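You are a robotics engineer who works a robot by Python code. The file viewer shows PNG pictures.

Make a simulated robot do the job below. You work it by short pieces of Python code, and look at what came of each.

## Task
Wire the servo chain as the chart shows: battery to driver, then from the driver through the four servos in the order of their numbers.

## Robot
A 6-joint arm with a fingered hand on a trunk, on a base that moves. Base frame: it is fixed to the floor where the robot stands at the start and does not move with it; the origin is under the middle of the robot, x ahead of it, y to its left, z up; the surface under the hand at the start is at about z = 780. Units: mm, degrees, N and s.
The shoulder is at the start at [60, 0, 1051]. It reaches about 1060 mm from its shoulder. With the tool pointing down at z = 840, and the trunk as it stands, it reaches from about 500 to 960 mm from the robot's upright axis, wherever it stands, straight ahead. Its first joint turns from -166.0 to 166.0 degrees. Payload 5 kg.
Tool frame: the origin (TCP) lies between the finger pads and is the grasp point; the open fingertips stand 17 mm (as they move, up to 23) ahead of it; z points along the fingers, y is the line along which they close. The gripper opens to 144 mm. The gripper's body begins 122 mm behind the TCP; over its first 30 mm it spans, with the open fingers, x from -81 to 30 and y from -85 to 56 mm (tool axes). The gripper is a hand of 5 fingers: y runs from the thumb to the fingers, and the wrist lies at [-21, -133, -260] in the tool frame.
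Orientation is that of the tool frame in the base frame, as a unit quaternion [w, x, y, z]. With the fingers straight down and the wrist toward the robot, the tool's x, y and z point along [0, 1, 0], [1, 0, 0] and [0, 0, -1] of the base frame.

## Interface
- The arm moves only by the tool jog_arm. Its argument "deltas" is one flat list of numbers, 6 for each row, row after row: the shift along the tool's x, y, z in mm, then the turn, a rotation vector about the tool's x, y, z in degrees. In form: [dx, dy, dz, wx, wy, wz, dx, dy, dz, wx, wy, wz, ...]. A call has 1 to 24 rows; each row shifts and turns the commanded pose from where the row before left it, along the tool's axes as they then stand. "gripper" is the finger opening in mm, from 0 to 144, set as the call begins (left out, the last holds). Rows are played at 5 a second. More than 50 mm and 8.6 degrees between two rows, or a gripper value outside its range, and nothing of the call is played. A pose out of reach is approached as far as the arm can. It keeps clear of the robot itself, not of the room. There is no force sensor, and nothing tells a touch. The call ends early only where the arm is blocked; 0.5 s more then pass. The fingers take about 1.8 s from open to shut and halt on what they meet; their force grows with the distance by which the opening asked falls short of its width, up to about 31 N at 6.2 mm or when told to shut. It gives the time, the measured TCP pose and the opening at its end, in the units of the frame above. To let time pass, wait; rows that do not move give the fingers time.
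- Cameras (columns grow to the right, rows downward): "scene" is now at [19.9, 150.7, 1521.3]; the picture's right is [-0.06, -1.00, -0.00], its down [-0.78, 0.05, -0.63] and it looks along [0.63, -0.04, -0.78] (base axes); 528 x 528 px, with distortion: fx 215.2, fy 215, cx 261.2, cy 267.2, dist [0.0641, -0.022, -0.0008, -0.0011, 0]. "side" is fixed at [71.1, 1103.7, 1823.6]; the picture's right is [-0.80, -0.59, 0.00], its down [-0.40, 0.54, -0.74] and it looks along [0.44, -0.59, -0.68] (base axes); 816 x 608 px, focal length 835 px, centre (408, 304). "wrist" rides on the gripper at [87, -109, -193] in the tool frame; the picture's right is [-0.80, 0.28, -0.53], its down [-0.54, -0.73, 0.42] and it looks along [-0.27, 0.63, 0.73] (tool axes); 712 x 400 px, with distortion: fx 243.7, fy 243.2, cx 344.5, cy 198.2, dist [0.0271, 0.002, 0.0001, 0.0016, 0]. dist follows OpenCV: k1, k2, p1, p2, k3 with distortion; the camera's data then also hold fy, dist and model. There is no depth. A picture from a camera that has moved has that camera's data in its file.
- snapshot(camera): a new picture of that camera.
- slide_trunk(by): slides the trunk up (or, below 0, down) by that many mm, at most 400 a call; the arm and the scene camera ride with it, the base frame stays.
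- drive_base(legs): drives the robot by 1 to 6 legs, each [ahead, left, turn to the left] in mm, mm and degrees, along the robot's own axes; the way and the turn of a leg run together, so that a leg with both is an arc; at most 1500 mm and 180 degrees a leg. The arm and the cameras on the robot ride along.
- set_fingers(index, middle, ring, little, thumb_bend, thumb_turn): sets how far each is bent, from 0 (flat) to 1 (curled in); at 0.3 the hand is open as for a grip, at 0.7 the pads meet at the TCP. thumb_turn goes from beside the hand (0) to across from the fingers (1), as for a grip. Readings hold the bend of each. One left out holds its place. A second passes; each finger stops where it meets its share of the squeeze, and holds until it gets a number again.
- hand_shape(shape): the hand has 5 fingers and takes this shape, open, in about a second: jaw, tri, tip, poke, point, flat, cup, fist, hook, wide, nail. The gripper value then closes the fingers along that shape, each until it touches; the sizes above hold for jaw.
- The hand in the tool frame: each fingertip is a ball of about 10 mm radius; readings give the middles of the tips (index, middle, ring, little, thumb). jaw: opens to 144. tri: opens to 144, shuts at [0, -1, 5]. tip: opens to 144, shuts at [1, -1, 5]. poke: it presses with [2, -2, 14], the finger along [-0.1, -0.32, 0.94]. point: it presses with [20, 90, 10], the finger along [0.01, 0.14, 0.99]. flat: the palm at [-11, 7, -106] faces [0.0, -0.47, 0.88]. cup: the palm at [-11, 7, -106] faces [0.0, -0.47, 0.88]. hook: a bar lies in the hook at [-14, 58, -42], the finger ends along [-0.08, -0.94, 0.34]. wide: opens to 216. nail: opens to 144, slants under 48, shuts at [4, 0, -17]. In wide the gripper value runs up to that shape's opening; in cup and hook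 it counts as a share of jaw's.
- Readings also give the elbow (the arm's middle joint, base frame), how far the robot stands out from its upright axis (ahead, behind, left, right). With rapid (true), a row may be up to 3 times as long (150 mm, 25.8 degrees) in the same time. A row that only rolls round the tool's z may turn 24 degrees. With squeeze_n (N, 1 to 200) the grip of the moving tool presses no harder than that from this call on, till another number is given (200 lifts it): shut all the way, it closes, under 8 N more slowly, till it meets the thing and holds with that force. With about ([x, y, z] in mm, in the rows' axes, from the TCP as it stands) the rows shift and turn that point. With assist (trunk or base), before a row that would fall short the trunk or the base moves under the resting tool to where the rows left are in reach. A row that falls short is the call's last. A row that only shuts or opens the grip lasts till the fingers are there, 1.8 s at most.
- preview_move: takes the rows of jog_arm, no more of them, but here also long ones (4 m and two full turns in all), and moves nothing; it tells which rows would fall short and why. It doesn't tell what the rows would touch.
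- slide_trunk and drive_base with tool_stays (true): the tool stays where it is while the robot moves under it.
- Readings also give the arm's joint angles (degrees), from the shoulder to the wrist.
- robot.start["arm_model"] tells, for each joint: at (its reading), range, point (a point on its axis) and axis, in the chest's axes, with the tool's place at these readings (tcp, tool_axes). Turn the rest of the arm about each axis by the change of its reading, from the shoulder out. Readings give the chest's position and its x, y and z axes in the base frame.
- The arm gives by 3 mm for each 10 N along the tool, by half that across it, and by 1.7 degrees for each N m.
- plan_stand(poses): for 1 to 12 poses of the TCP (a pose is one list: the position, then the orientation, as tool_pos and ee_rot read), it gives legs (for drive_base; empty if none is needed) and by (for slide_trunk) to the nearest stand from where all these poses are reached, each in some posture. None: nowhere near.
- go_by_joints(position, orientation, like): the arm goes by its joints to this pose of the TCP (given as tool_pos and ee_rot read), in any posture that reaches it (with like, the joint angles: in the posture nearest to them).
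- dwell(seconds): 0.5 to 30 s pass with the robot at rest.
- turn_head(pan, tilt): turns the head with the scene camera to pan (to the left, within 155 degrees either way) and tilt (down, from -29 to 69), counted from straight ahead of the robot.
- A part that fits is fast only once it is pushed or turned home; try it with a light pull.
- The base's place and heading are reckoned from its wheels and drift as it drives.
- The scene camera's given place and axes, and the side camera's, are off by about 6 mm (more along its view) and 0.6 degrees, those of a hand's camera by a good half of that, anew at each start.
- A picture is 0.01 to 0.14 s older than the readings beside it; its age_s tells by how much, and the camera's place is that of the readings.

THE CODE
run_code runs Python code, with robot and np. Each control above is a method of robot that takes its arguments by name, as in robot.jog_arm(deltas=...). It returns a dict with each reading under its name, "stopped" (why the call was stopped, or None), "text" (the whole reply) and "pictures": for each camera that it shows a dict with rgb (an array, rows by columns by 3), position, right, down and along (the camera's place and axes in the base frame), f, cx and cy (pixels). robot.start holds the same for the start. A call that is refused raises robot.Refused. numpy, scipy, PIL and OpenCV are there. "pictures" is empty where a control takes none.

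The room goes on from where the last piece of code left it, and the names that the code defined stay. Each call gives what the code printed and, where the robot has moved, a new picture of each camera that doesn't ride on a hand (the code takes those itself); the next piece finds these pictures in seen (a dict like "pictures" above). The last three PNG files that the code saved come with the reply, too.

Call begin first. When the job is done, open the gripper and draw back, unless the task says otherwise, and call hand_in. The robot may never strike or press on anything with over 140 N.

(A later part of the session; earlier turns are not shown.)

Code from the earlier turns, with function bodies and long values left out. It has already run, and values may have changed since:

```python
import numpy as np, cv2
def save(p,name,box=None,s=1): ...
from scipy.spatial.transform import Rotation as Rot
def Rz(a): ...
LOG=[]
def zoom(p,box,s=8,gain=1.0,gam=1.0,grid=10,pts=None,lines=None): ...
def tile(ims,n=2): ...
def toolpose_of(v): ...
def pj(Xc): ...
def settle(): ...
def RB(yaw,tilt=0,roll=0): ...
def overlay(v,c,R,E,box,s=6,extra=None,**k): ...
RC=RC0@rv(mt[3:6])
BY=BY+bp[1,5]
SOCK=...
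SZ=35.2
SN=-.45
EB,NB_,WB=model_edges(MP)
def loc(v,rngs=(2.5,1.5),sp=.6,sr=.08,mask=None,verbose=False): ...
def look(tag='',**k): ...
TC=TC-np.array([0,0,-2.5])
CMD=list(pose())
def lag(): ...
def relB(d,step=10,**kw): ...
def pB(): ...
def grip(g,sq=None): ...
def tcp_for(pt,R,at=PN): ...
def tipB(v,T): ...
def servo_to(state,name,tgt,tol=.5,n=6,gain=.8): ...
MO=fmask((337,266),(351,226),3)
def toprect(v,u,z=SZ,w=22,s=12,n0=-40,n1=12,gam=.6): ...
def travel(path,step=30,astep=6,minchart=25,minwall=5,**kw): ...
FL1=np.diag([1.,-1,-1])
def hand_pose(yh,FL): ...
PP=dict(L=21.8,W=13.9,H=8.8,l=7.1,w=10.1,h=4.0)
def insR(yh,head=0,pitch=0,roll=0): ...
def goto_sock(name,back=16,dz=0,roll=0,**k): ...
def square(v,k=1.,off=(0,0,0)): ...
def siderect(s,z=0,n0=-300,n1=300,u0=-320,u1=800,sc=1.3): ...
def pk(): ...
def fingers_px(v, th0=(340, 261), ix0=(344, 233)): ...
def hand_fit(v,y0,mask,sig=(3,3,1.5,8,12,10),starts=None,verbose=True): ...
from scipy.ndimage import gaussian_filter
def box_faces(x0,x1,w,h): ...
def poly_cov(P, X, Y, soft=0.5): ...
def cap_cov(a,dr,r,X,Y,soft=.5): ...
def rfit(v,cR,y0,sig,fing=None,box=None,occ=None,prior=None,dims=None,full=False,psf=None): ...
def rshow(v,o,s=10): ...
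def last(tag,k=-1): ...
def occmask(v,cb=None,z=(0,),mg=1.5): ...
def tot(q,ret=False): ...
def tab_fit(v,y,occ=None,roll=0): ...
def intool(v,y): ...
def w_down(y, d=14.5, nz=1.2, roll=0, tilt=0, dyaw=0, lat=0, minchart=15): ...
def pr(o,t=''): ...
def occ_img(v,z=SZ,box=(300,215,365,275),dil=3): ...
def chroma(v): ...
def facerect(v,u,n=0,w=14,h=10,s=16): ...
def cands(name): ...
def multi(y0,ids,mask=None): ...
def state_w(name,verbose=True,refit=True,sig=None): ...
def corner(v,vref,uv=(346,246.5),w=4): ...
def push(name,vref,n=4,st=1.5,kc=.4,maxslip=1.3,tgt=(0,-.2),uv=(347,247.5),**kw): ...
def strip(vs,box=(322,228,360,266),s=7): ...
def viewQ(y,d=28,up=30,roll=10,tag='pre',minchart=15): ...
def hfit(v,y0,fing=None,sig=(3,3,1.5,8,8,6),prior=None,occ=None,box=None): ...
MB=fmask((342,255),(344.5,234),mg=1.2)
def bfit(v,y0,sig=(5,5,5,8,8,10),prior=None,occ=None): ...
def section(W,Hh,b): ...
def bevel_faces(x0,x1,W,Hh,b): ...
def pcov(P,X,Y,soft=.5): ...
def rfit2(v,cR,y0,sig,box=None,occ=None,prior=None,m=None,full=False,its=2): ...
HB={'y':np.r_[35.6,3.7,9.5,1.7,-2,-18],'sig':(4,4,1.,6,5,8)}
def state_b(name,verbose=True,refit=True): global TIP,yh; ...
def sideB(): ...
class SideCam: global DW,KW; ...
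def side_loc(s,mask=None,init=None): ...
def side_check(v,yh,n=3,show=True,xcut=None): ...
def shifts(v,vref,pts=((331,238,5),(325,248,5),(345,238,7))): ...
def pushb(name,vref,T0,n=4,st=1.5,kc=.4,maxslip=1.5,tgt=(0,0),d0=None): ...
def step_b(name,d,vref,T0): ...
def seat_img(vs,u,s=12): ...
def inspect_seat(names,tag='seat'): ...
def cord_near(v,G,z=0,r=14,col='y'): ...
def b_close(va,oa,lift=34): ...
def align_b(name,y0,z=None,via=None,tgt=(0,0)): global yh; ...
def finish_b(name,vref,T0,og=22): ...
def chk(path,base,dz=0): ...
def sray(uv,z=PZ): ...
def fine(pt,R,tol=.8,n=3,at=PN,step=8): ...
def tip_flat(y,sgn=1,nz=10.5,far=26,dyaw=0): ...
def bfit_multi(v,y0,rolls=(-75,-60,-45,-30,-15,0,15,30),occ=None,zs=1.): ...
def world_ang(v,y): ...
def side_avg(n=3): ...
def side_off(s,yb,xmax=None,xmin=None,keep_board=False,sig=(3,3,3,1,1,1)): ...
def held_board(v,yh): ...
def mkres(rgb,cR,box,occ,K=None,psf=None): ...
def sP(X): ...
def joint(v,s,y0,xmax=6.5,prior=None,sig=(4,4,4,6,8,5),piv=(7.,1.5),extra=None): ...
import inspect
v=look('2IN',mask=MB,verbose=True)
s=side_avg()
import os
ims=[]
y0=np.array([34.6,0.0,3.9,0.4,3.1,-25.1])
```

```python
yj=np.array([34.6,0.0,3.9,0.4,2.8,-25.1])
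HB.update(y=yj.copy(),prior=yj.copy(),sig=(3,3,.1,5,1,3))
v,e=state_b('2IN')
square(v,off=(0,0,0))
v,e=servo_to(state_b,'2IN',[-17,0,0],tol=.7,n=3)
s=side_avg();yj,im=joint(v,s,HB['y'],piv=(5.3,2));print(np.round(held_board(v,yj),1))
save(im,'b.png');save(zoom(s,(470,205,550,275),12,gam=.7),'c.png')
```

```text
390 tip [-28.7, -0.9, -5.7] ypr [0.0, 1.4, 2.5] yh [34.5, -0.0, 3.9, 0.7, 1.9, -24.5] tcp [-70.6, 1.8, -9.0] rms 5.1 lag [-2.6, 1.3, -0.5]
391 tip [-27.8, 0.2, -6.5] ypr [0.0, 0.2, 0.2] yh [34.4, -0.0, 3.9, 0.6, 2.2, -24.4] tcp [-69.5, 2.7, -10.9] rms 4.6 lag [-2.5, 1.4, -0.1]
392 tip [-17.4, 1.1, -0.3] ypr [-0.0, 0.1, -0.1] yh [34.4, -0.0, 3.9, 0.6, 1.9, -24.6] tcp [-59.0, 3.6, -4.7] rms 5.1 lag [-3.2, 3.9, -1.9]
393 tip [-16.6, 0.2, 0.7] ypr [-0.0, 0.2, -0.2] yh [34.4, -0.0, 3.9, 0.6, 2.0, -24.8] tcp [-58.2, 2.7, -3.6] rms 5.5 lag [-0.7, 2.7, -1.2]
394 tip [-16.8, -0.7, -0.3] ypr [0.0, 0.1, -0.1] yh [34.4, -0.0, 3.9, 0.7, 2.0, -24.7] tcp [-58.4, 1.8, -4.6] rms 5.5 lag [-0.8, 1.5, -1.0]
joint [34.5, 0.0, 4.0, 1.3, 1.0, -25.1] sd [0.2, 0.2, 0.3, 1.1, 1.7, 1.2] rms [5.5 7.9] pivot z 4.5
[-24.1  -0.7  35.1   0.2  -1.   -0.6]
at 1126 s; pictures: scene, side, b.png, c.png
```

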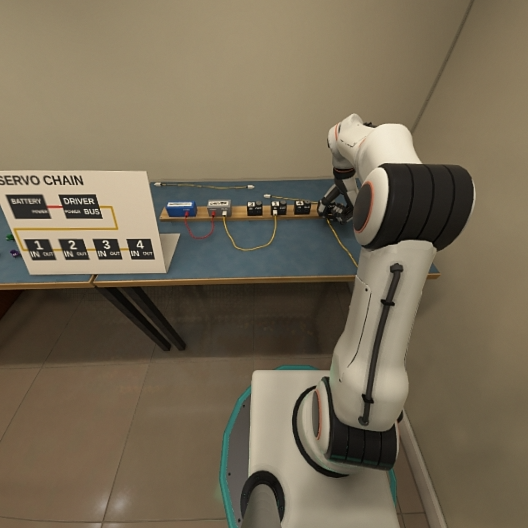

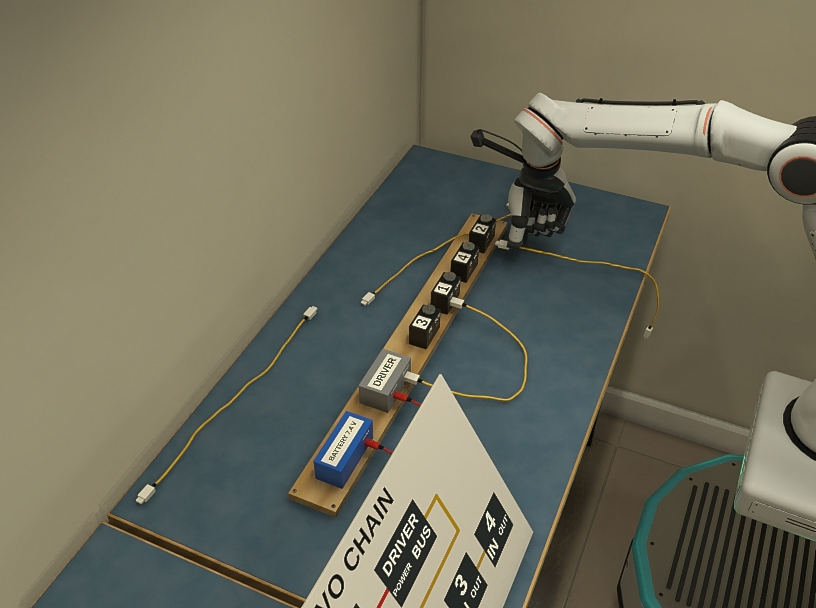

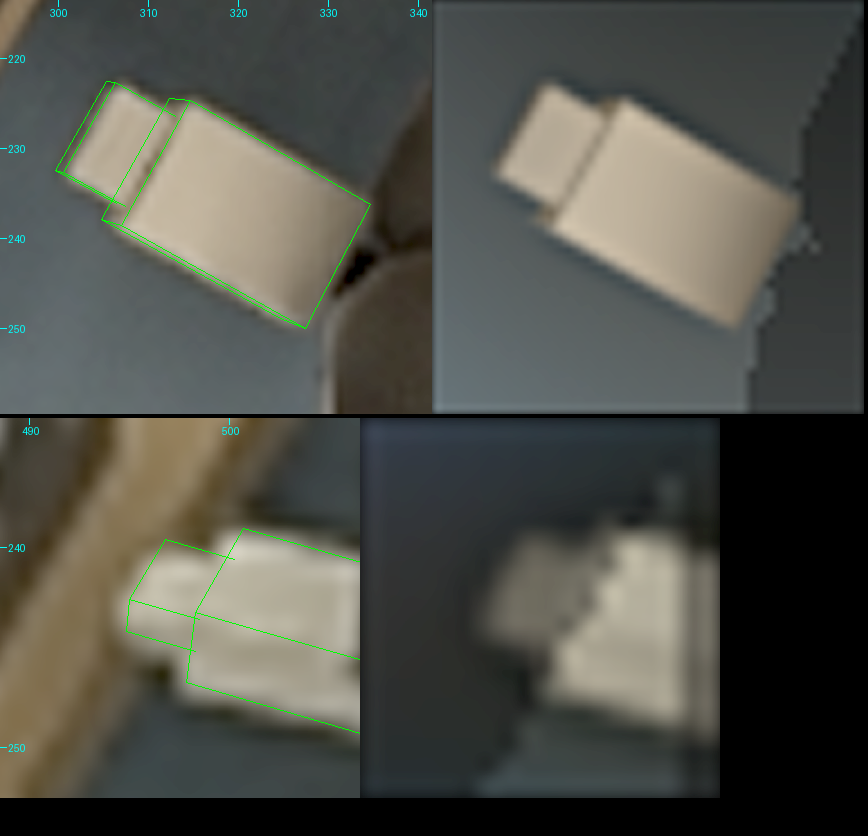

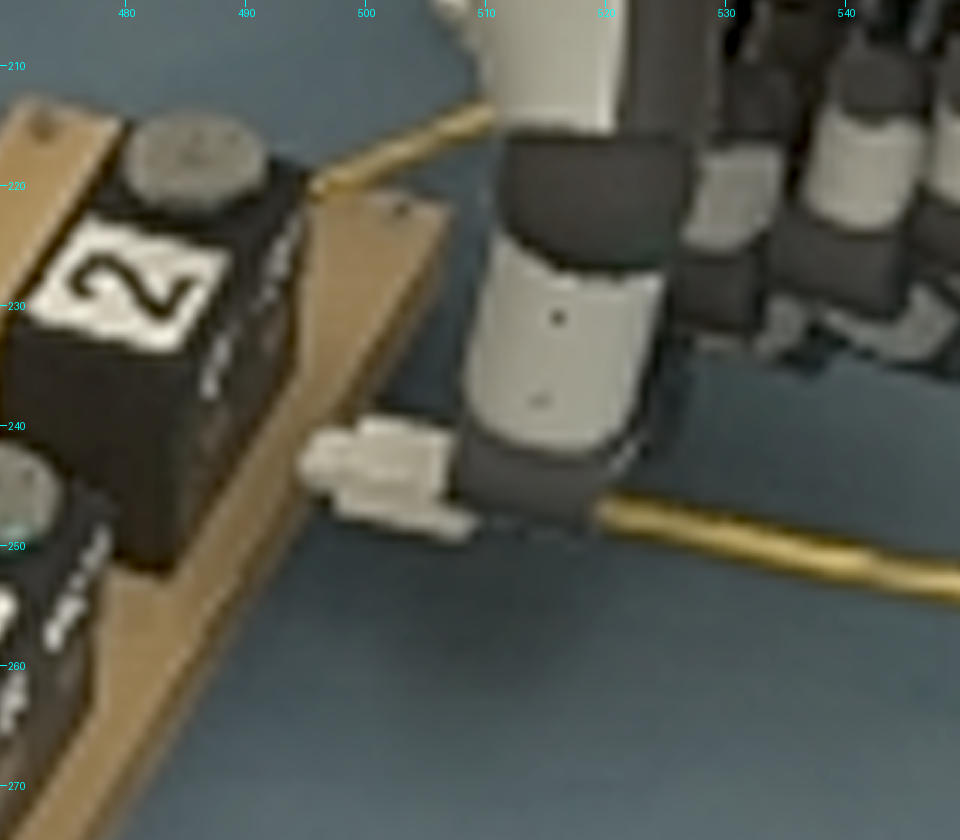

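```python
s=side_avg(8)
L=[]
for nm in ['2IN','2OUT','4IN','4OUT','1OUT','3IN','3OUT']:
    u=SOCK[nm];L.append([sP([SN,u+a,SZ+b]) for a,b in [(-5,-2.4),(5,-2.4),(5,2.4),(-5,2.4),(-5,-2.4)]])
a=zoom(s,(465,215,505,280),14,gam=.5,gain=1.6);b=zoom(s,(465,215,505,280),14,gam=.5,gain=1.6,lines=L)
save(tile([a,b],2),'b.png')
```

```text
at 1126 s; pictures: b.png
```

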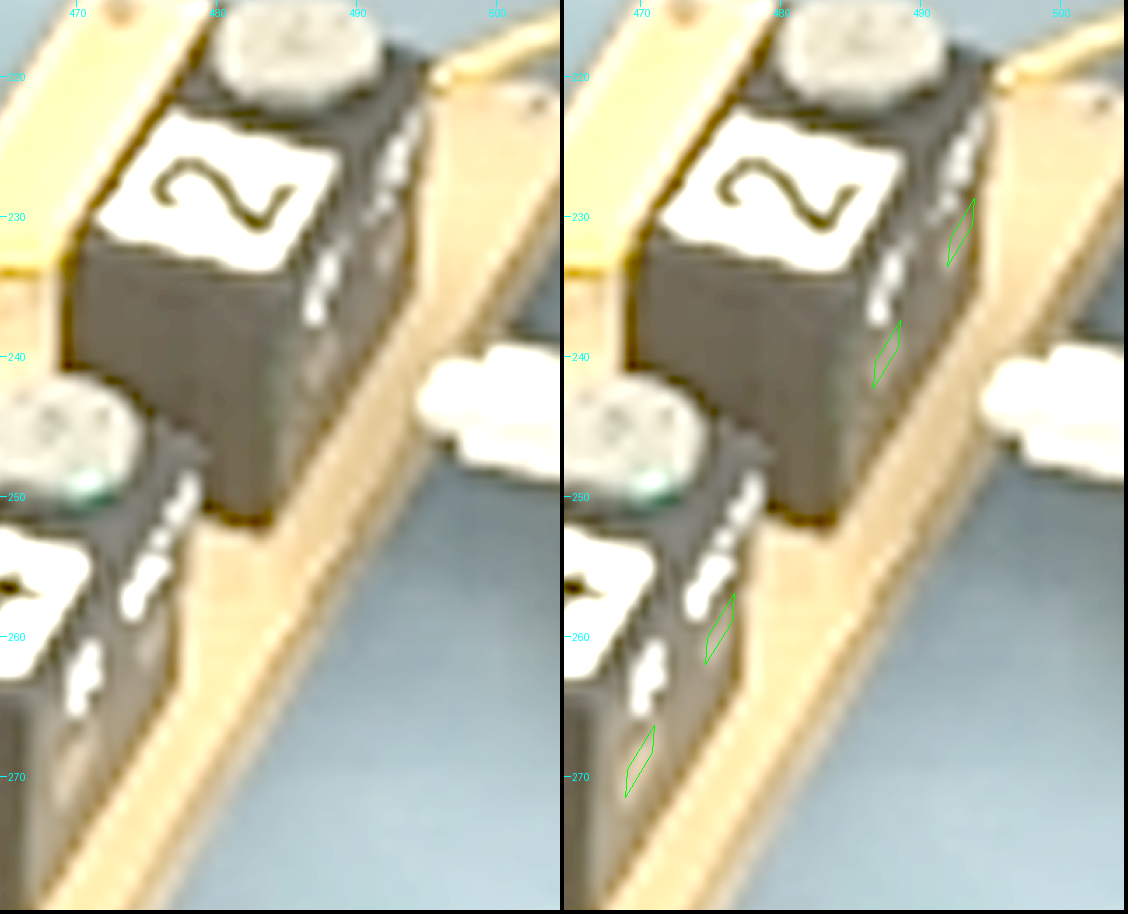

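```python
HB['prior']=HB['y'].copy();HB['sig']=(3,3,.1,5,1,2)
v,e=servo_to(state_b,'2IN',[-8,0,0],tol=.7,n=2)
v,e=servo_to(state_b,'2IN',[-2,0,0],tol=.4,gain=.65,n=6)
F,Rh=hand_pose(v['o']['y'],FL1);T0=F+Rh[:,0]*PP['l'];vref=v
vs=pushb('2IN',vref,T0,7)
save(tile([zoom(x,(260,190,360,280),5,gam=.6) for x in [vref]+vs[-5:]],3),'b.png')
```

```text
395 tip [-16.7, -0.7, -0.2] ypr [0.0, -0.6, -0.0] yh [34.4, -0.0, 3.9, 1.0, 1.3, -24.6] tcp [-58.4, 1.8, -4.6] rms 5.4 lag [-0.9, 1.7, -1.0]
396 tip [-8.0, -0.8, -0.3] ypr [-0.0, -0.5, -0.2] yh [34.4, -0.0, 3.9, 0.9, 1.3, -24.8] tcp [-49.7, 1.7, -4.7] rms 6.0 lag [-1.9, 0.8, -1.8]
397 tip [-8.2, 0.4, 0.7] ypr [0.0, -0.5, -0.3] yh [34.4, -0.0, 3.9, 0.9, 1.4, -24.8] tcp [-49.9, 2.9, -3.7] rms 5.7 lag [-1.8, 1.6, -1.5]
398 tip [-8.2, 0.4, 0.7] ypr [0.0, -0.4, -0.2] yh [34.4, -0.0, 3.9, 0.9, 1.4, -24.8] tcp [-49.9, 2.9, -3.7] rms 5.5 lag [-1.8, 1.6, -1.5]
399 tip [-2.3, 0.0, -0.2] ypr [-0.0, -0.5, 0.4] yh [34.2, -0.1, 3.9, 0.9, 1.3, -24.2] tcp [-43.7, 2.6, -4.5] rms 7.6 lag [-1.2, 3.4, -0.7]
400 rigid tip [-1.2 -0.9 -0.2] shift [[-0.0, 0.4], [-0.1, 0.3], [-0.1, 0.0]] slip 0.1 depth -1.4 lag [-1.5  1.2 -1.4]
401 rigid tip [0.2 0.2 0.1] shift [[0.0, 0.2], [-0.0, -0.3], [0.1, -0.2]] slip -0.0 depth 0.2 lag [-2.3  1.6 -0.7]
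402 rigid tip [ 1.1  0.3 -0.9] shift [[0.4, 0.5], [0.3, -0.4], [0.0, -0.1]] slip 0.3 depth 0.8 lag [-3.1  2.  -3.2]
403 rigid tip [ 2.6  0.4 -0.6] shift [[0.4, 0.4], [0.1, -0.3], [0.0, -0.1]] slip 0.2 depth 2.4 lag [-3.9  1.3 -1.6]
404 rigid tip [ 3.5  0.3 -0.1] shift [[0.5, 0.6], [0.1, -0.2], [0.1, -0.0]] slip 0.3 depth 3.2 lag [-3.7  2.2 -1. ]
405 rigid tip [ 5.7  0.3 -0.6] shift [[0.9, 0.8], [-0.1, -0.2], [0.1, -0.0]] slip 0.5 depth 5.2 lag [-3.8  2.6 -1.8]
406 rigid tip [ 6.9 -0.4 -0.5] shift [[0.7, 0.9], [-0.6, -0.3], [0.1, 0.0]] slip 0.2 depth 6.7 lag [-3.5  1.4 -1.7]
at 1138 s; pictures: scene, side, b.png
```

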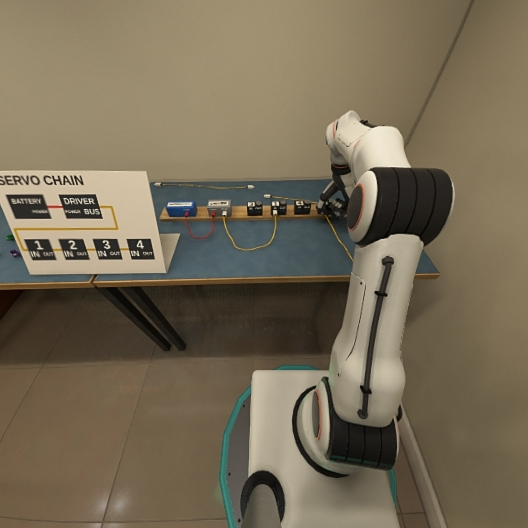

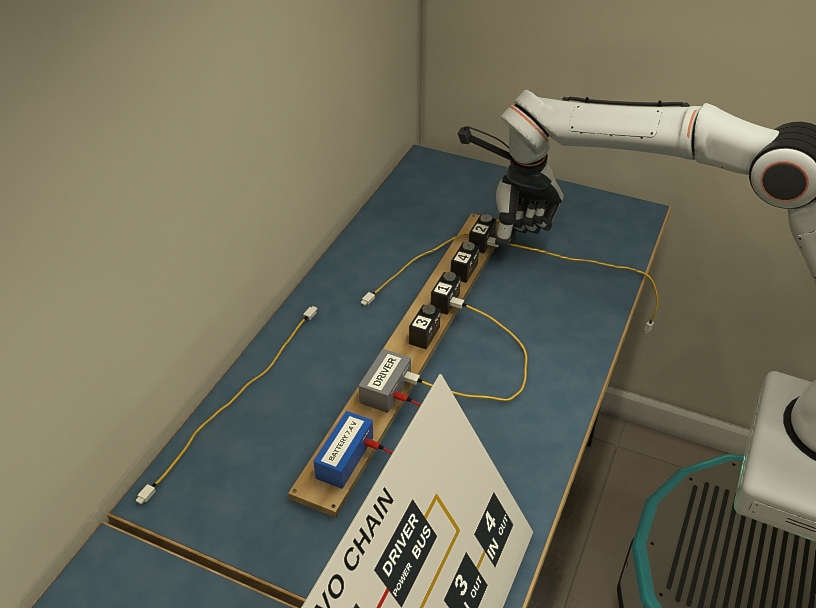

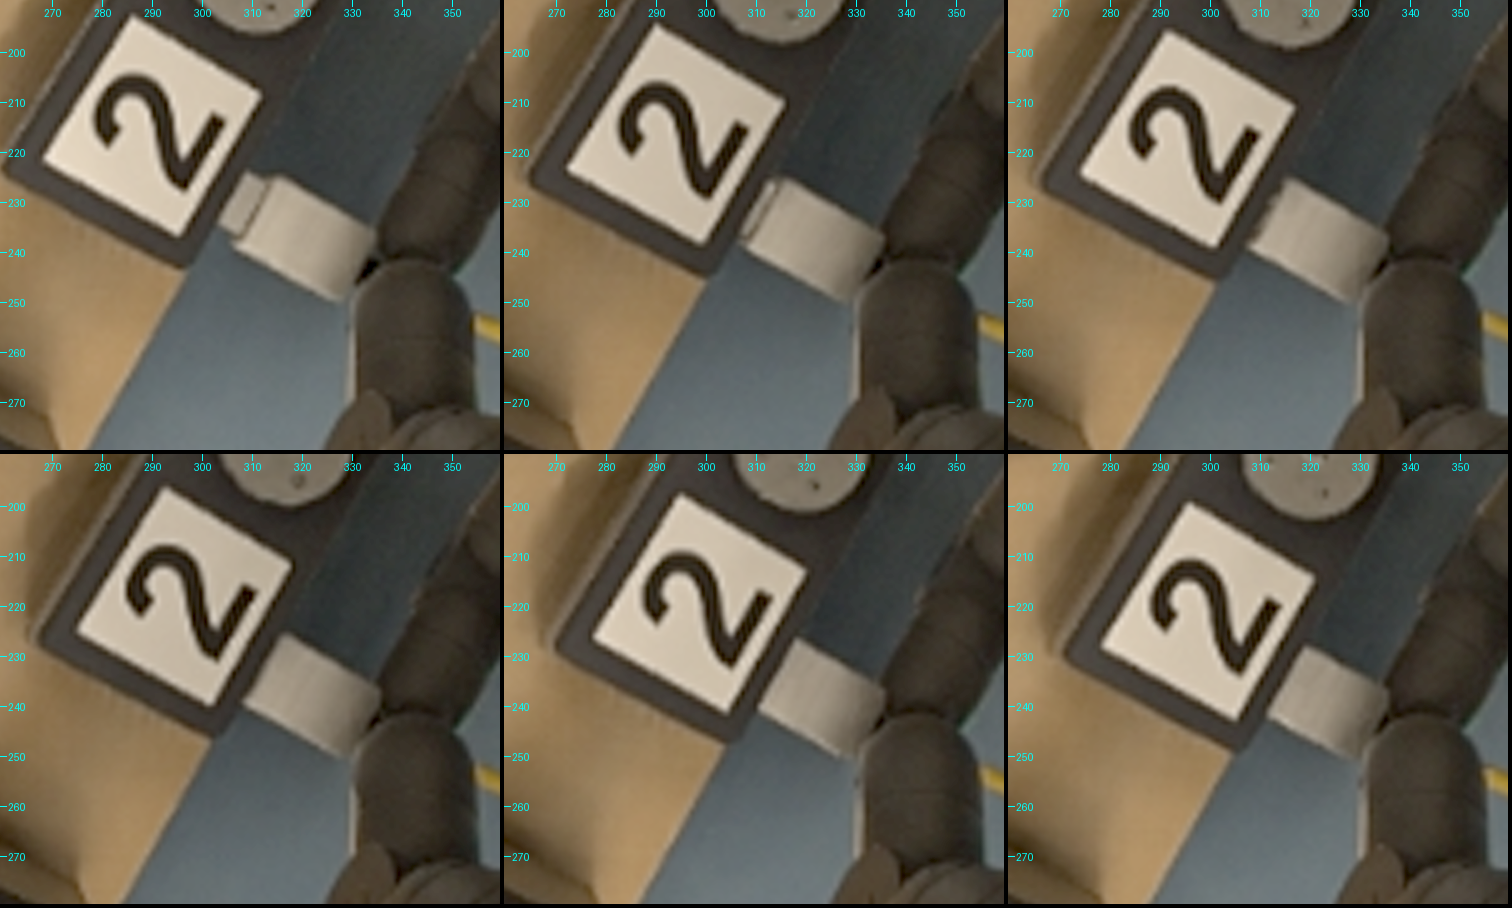

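```python
vs=finish_b('2IN',vref,T0,og=22)
save(tile([zoom(x,(260,190,360,280),5,gam=.6) for x in vs[:3]]+[zoom(vs[3],(240,170,400,314),500/160,gam=.6)],2),'b.png')
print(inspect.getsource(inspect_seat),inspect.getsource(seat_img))
```

```text
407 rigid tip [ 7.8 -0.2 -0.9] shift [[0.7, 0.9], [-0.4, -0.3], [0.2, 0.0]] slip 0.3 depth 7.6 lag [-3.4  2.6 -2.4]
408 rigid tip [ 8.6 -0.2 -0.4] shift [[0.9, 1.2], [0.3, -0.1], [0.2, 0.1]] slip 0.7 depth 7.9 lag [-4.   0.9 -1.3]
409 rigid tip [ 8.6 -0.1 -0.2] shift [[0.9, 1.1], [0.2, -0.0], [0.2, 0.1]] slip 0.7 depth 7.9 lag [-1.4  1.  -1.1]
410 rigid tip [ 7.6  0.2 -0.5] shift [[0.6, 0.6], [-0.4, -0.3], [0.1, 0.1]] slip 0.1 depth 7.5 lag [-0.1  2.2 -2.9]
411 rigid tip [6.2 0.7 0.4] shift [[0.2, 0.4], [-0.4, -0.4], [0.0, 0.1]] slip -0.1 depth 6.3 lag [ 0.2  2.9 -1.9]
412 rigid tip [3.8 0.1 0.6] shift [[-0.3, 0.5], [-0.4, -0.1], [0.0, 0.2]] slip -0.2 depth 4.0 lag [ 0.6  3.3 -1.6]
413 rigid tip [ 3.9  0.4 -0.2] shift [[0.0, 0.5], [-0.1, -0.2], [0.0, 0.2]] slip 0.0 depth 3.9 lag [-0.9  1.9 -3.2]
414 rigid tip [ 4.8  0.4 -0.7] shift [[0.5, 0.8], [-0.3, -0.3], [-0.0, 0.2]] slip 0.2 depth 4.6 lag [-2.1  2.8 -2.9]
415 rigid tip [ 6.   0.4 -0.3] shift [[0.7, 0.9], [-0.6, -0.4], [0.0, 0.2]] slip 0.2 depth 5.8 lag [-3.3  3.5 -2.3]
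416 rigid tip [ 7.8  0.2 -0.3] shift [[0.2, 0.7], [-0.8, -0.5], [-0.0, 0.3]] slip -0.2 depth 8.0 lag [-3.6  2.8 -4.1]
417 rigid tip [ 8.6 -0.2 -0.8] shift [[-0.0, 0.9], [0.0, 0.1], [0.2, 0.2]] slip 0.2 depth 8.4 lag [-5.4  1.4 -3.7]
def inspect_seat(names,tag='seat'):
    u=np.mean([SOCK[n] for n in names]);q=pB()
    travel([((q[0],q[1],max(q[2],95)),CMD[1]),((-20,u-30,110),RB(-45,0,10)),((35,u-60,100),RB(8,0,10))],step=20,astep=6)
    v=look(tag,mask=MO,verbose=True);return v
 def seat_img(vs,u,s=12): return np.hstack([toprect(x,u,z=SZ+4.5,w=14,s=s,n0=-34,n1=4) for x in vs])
at 1156 s; pictures: scene, side, b.png
```

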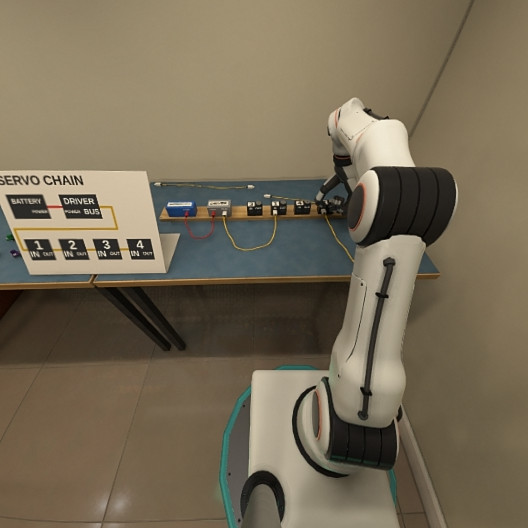

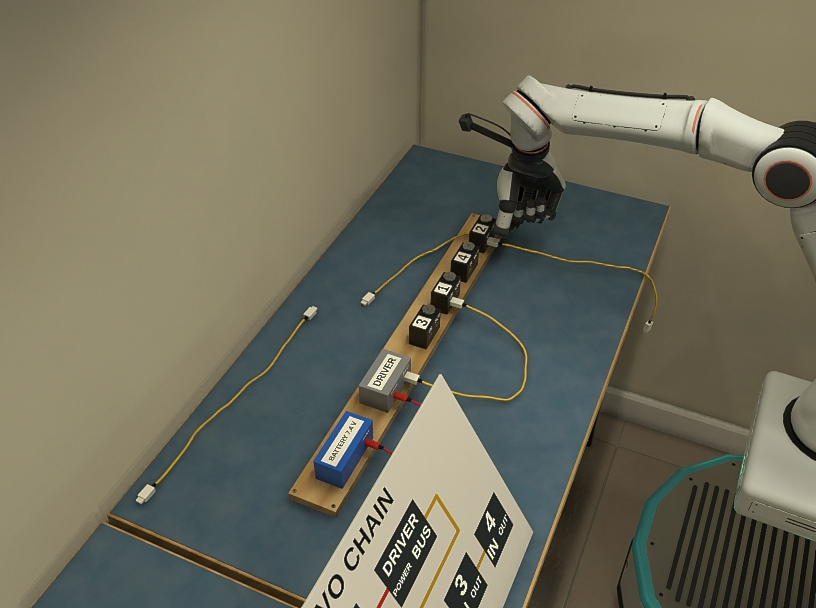

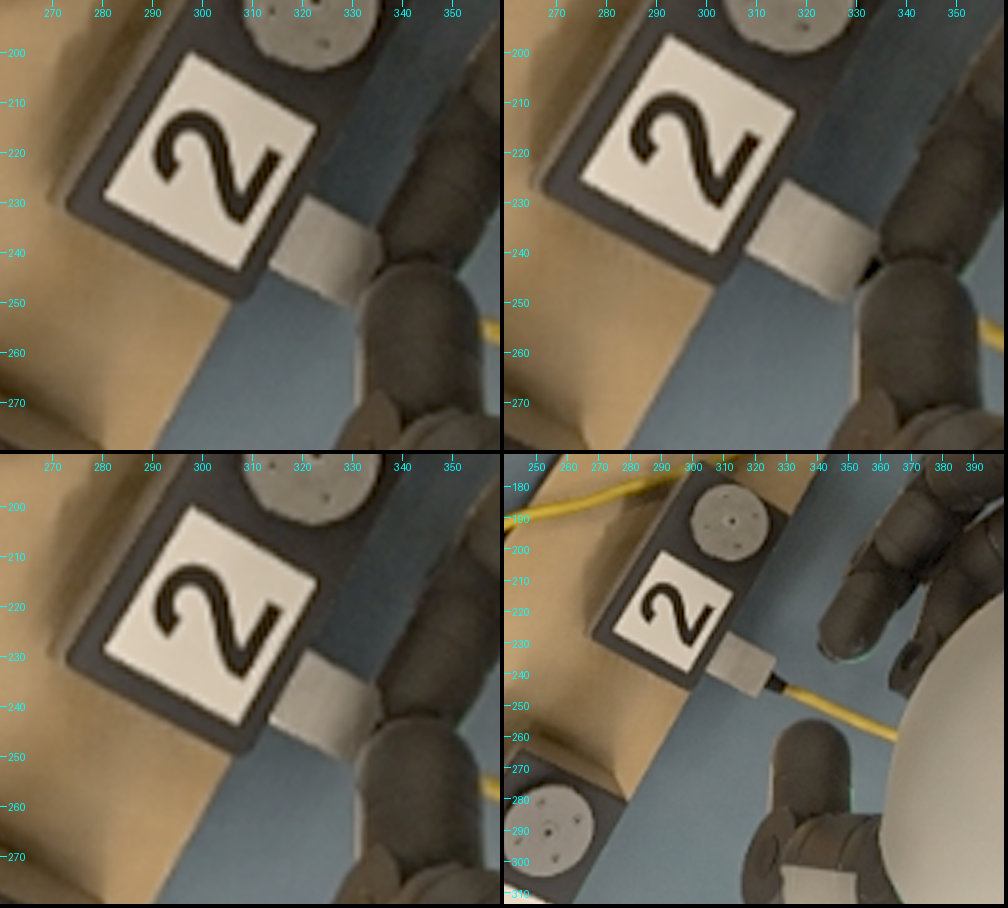

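```python
v=inspect_seat(['2IN'])
w=dict(v);loc(w,mask=MO,verbose=True,sp=3,sr=.6,rngs=(4,2.5,1.5))
old=[x for x in LOG if x['tag']=='seat']
print([(x['id'],np.round(x['tb'][0])) for x in old])
save(np.hstack([seat_img([v,w],0,12),seat_img([old[-2]],190,12)]),'b.png');save(v,'c.png',s=2)
```

```text
at [ 34.78 -57.08  97.67] lag [-0.22  2.92 -2.33] q [ 15.6  38.2  52.8  -9.3  76.9 -49.7]
loc 710 med 0.33 [0.98, 0.23, -0.67, 0.02, 0.09, 0.04] tcp [35.15, -57.2, 96.67]
loc 707 med 0.31 [2.96, 0.06, -0.34, 0.06, 0.51, 0.03] tcp [35.57, -57.24, 96.35]
[(311, array([ 37., 128.,  98.])), (353, array([ 37., 326.,  96.])), (419, array([ 35., -57.,  97.]))]
at 1162 s; pictures: scene, side, b.png, c.png
```

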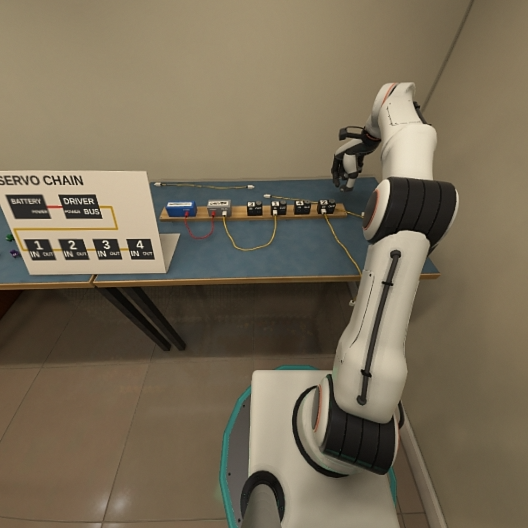

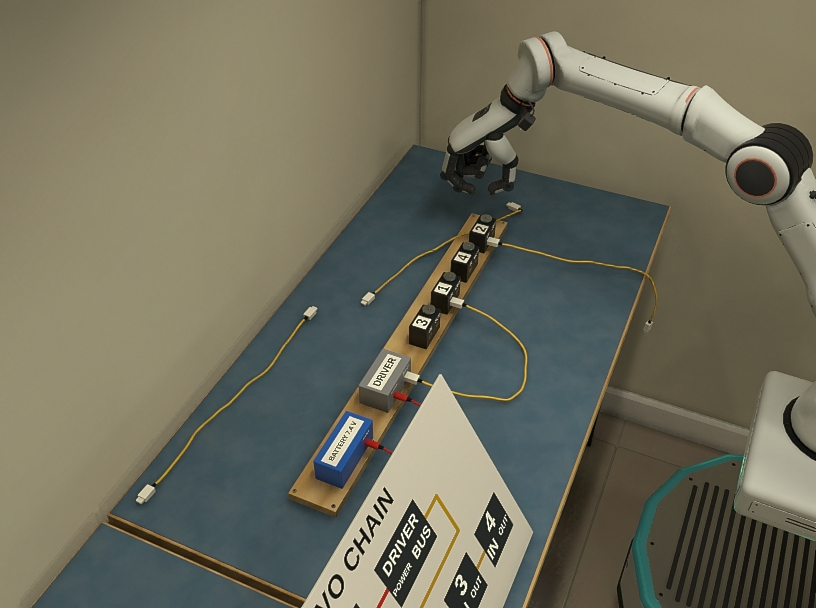

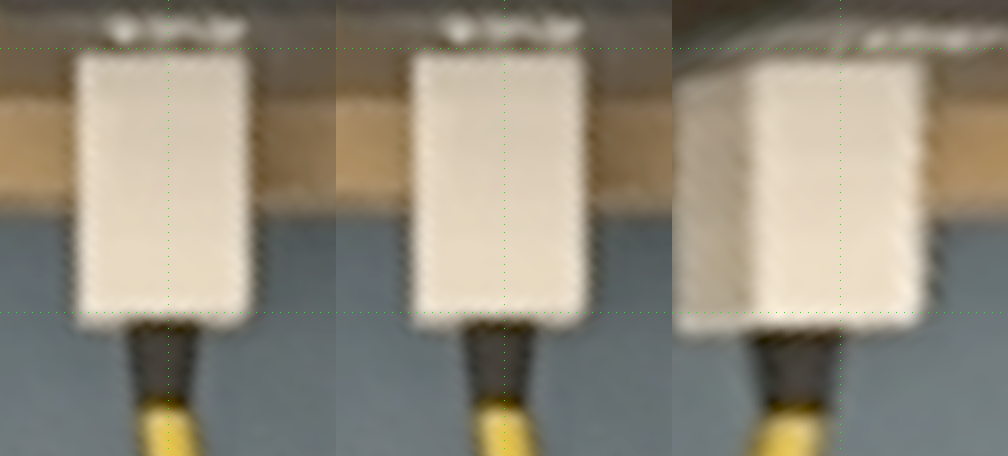

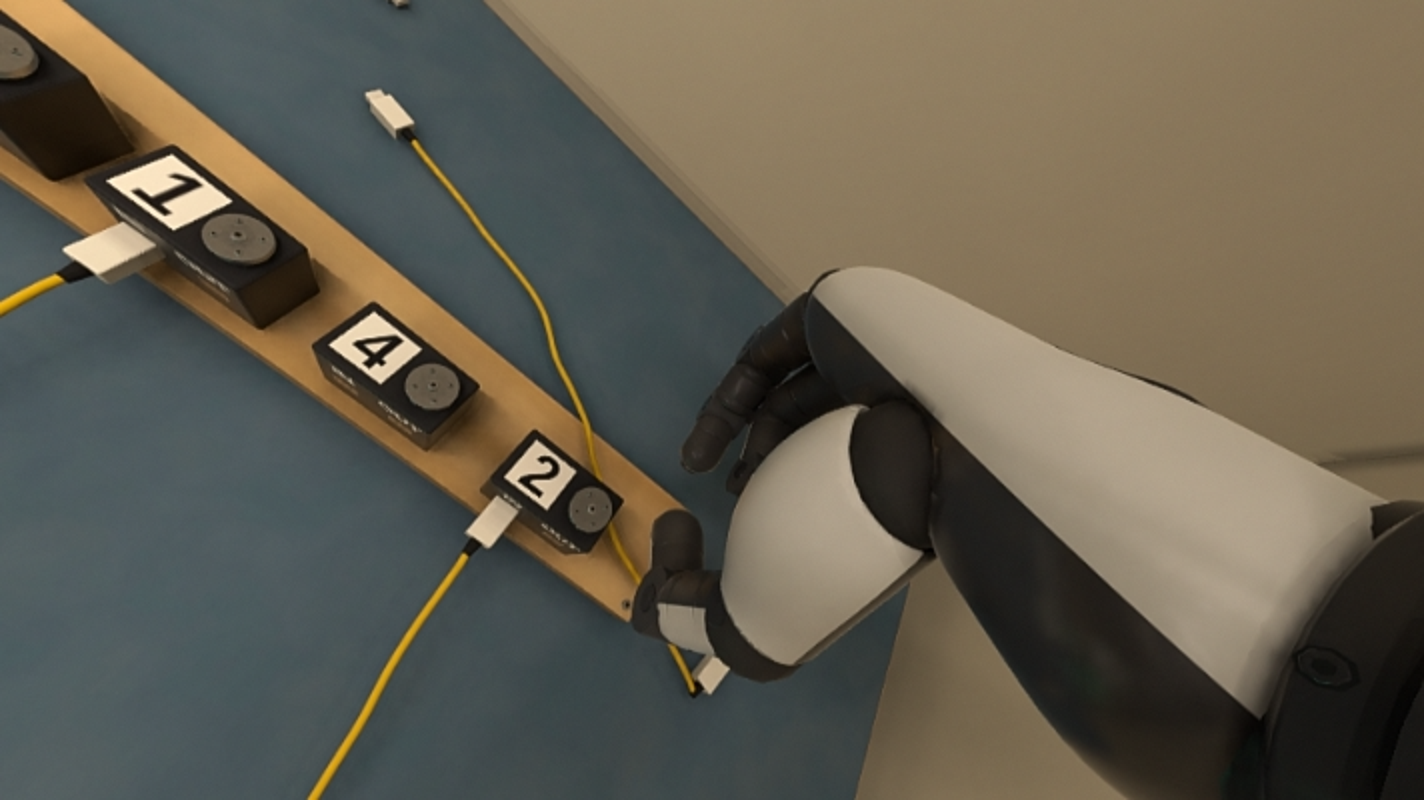

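```python
for a,b,nm in [(296,311,'1IN'),(338,353,'BUS'),(404,419,'2IN')]:
    print(nm,[(x['id'],round(x['tb'][0][0],1)) for x in LOG if a<=x['id']<b and 'tb' in x])
def byid(i): return [x for x in LOG if x['id']==i][0]
rows=[]
for a,b,nm in [(300,311,'1IN'),(342,353,'BUS'),(407,418,'2IN')]:
    rows.append(np.hstack([toprect(byid(i),SOCK[nm],z=SZ+4.5,w=10,s=8,n0=-34,n1=4) for i in range(a,b)]))
save(tile(rows,1),'b.png')
```

```text
1IN [(296, np.float64(-40.6)), (297, np.float64(-39.0)), (298, np.float64(-36.8)), (299, np.float64(-35.5)), (300, np.float64(-34.6)), (301, np.float64(-34.1)), (302, np.float64(-33.6)), (303, np.float64(-33.8)), (304, np.float64(-34.5)), (305, np.float64(-36.3)), (306, np.float64(-38.0)), (307, np.float64(-37.3)), (308, np.float64(-36.0)), (309, np.float64(-35.6)), (310, np.float64(-34.4))]
BUS [(338, np.float64(-38.6)), (339, np.float64(-36.2)), (340, np.float64(-35.1)), (341, np.float64(-34.6)), (342, np.float64(-34.1)), (343, np.float64(-33.5)), (344, np.float64(-33.9)), (345, np.float64(-34.6)), (346, np.float64(-35.7)), (347, np.float64(-36.8)), (348, np.float64(-36.6)), (349, np.float64(-35.6)), (350, np.float64(-34.5)), (351, np.float64(-33.6)), (352, np.float64(-36.1))]
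2IN [(404, np.float64(-38.0)), (405, np.float64(-35.8)), (406, np.float64(-34.6)), (407, np.float64(-33.7)), (408, np.float64(-32.9)), (409, np.float64(-32.9)), (410, np.float64(-33.9)), (411, np.float64(-35.3)), (412, np.float64(-37.7)), (413, np.float64(-37.6)), (414, np.float64(-36.7)), (415, np.float64(-35.5)), (416, np.float64(-33.7)), (417, np.float64(-32.9)), (418, np.float64(-35.7))]
at 1162 s; pictures: b.png
```

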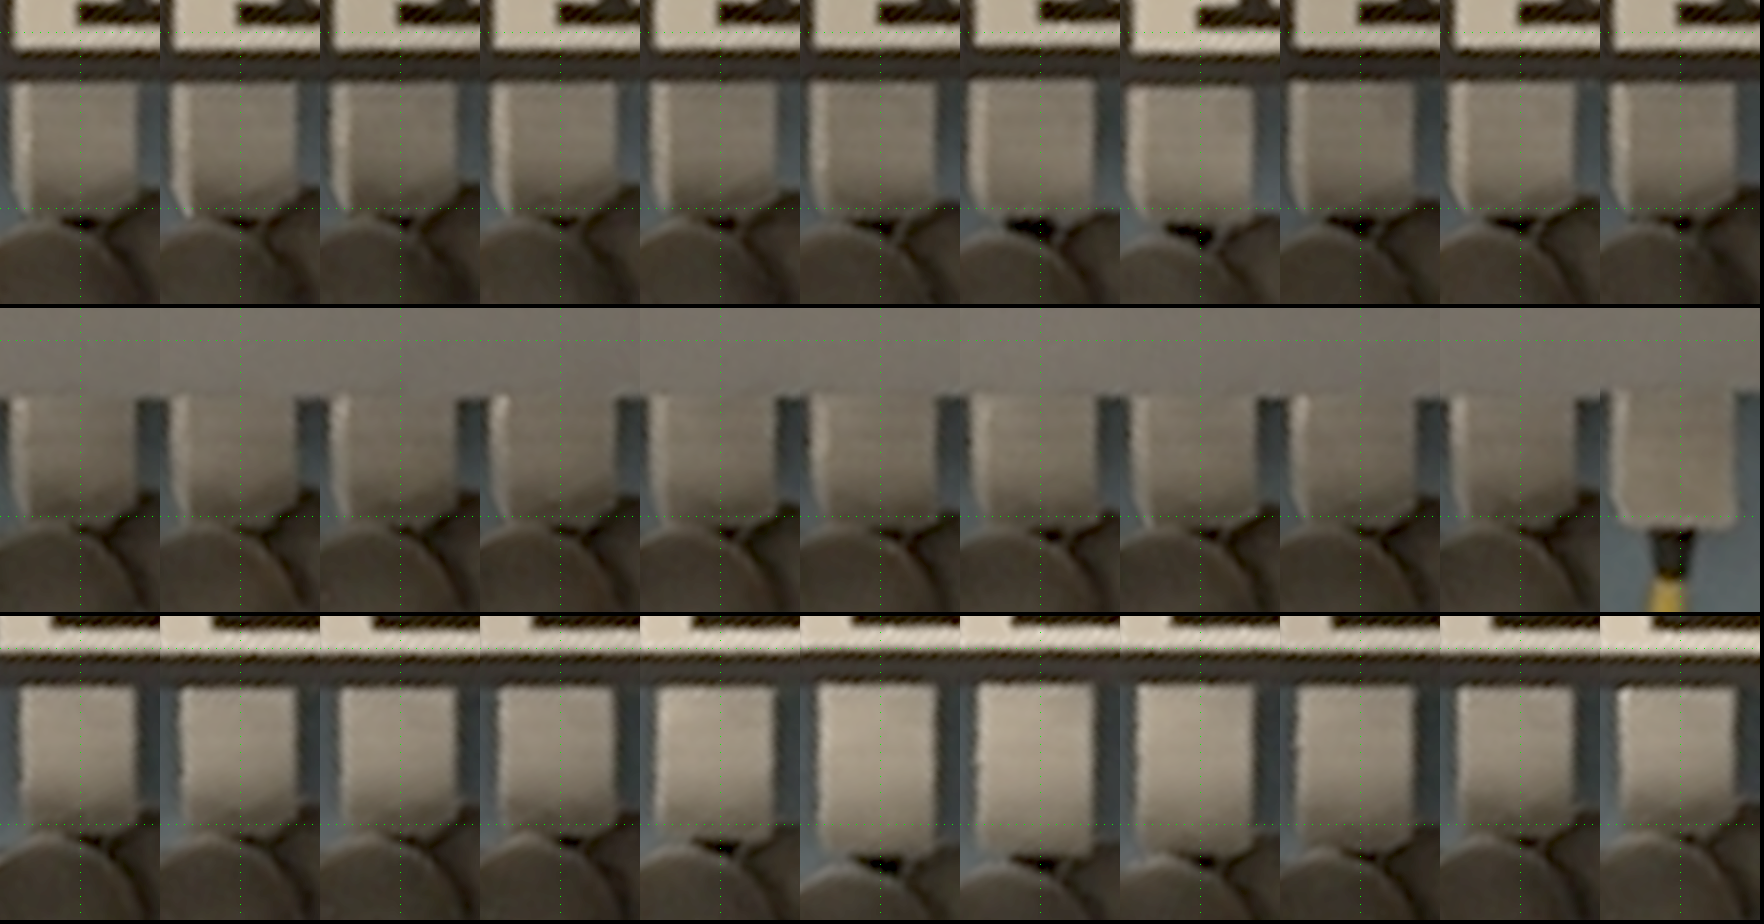

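```python
YS=np.array([35.,2.5,7.9,0,0,-16])
def regrip_at(name,y=YS,og=22):
    R=insR(y);Fh,Rh=hand_pose(y,FL1);P=np.array([-0.8,SOCK[name],SZ])
    q=pB();grip(og,8)
    travel([((q[0],q[1],max(q[2],95)),CMD[1]),((-30,SOCK[name]-15,105),RB(-45,0,10)),(tcp_for(P+[-3,0,50],R,Fh),R),(tcp_for(P+[-3,0,18],R,Fh),R)],step=20,astep=6)
    for dz,dn in [(8,-2),(0,-1),(0,-1)]:
        v=look(name,mask=MO);e=tipB(v,Fh)-P-[dn,0,dz];relB(-e,step=4)
    v=look(name,mask=MO);print('err',np.round(tipB(v,Fh)-P,1),'lag',lag());return v,Fh,Rh
v,Fh,Rh=regrip_at('2IN');save(zoom(v,(270,190,390,300),7,gam=.6),'b.png')
```

```text
at [-39.04   1.64  41.77] lag [-0.24  1.86 -3.15] q [  2.6  29.9  72.5 -48.7  91.8  63. ]
err [-0.7 -0.3 -0.5] lag [-0.24  2.71 -2.53]
at 1172 s; pictures: scene, side, b.png
```

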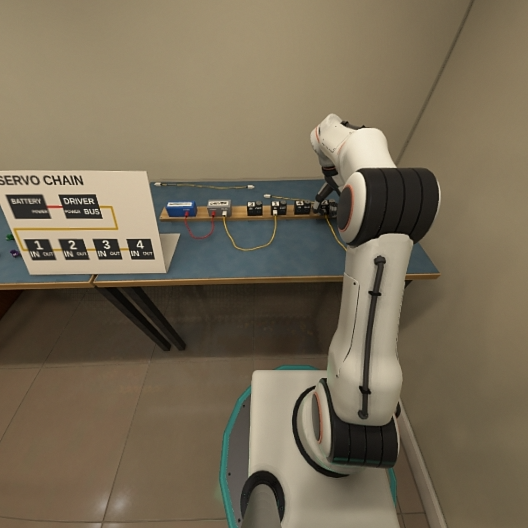

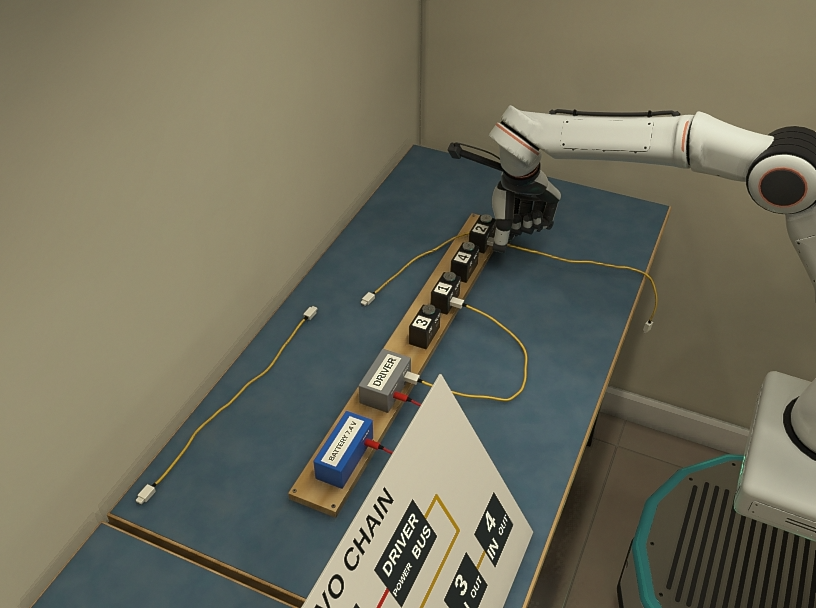

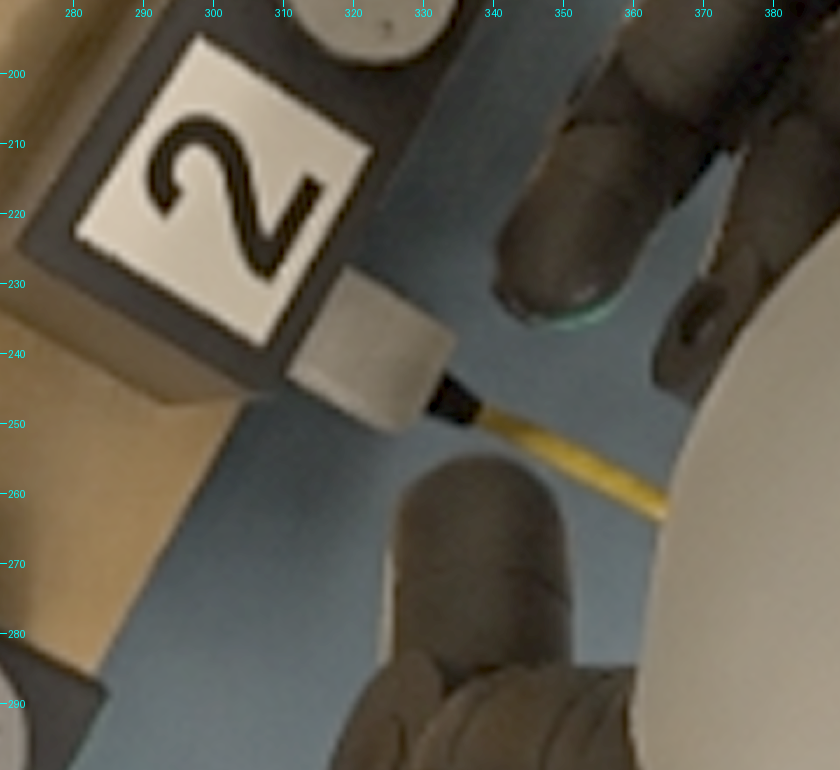

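```python
def plug_rear(v,name):
    # n of the rear top edge of a seated plug, from the rectified top view
    c,R=v['cb'];ns=np.arange(-16,-32,-.1);us=SOCK[name]+np.array([-1.5,-.75,0,.75,1.5]);X=np.array([[[n,u,SZ+4.5] for u in us] for n in ns])
    uv=pj((X-c)@R).astype(np.float32);g=cv2.remap(v['rgb'].astype(np.float32).mean(2),uv[...,0],uv[...,1],cv2.INTER_CUBIC).mean(1)
    d=np.gradient(gaussian_filter(g,4));return ns[np.argmin(d)]
def stepn(name,d):
    relB(d,step=2);v=look(name,mask=MB);print(v['id'],'tcp',np.round(v['tb'][0]-[0,SOCK[name],SZ],1),'rear %.1f'%plug_rear(v,name),'lag',np.round(lag(),1));return v
relB([1,0,.3],step=2);settle()
grip(0,8);vs=[stepn('2IN',[0,0,0.01])]
for k in range(4):
    vs.append(stepn('2IN',[-1.8,0,0]))
    if vs[-1]['tb'][0][0]<vs[0]['tb'][0][0]-3.2:break
save(np.hstack([toprect(x,0,z=SZ+4.5,w=12,s=10,n0=-36,n1=4) for x in vs]),'b.png')
```

```text
424 tcp [-35.7  -0.4  -8. ] rear -23.1 lag [-1.   3.  -3.2]
425 tcp [-36.3  -0.1  -8.9] rear -23.0 lag [ 0.5  2.9 -3.4]
426 tcp [-37.1  -0.5  -8.3] rear -23.3 lag [ 1.8  2.7 -2.8]
427 tcp [-38.6  -0.8  -7.6] rear -24.2 lag [ 1.9  1.6 -1.5]
428 tcp [-40.2  -0.2  -7.8] rear -25.8 lag [ 2.4  2.8 -1.6]
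at 1180 s; pictures: scene, side, b.png
```

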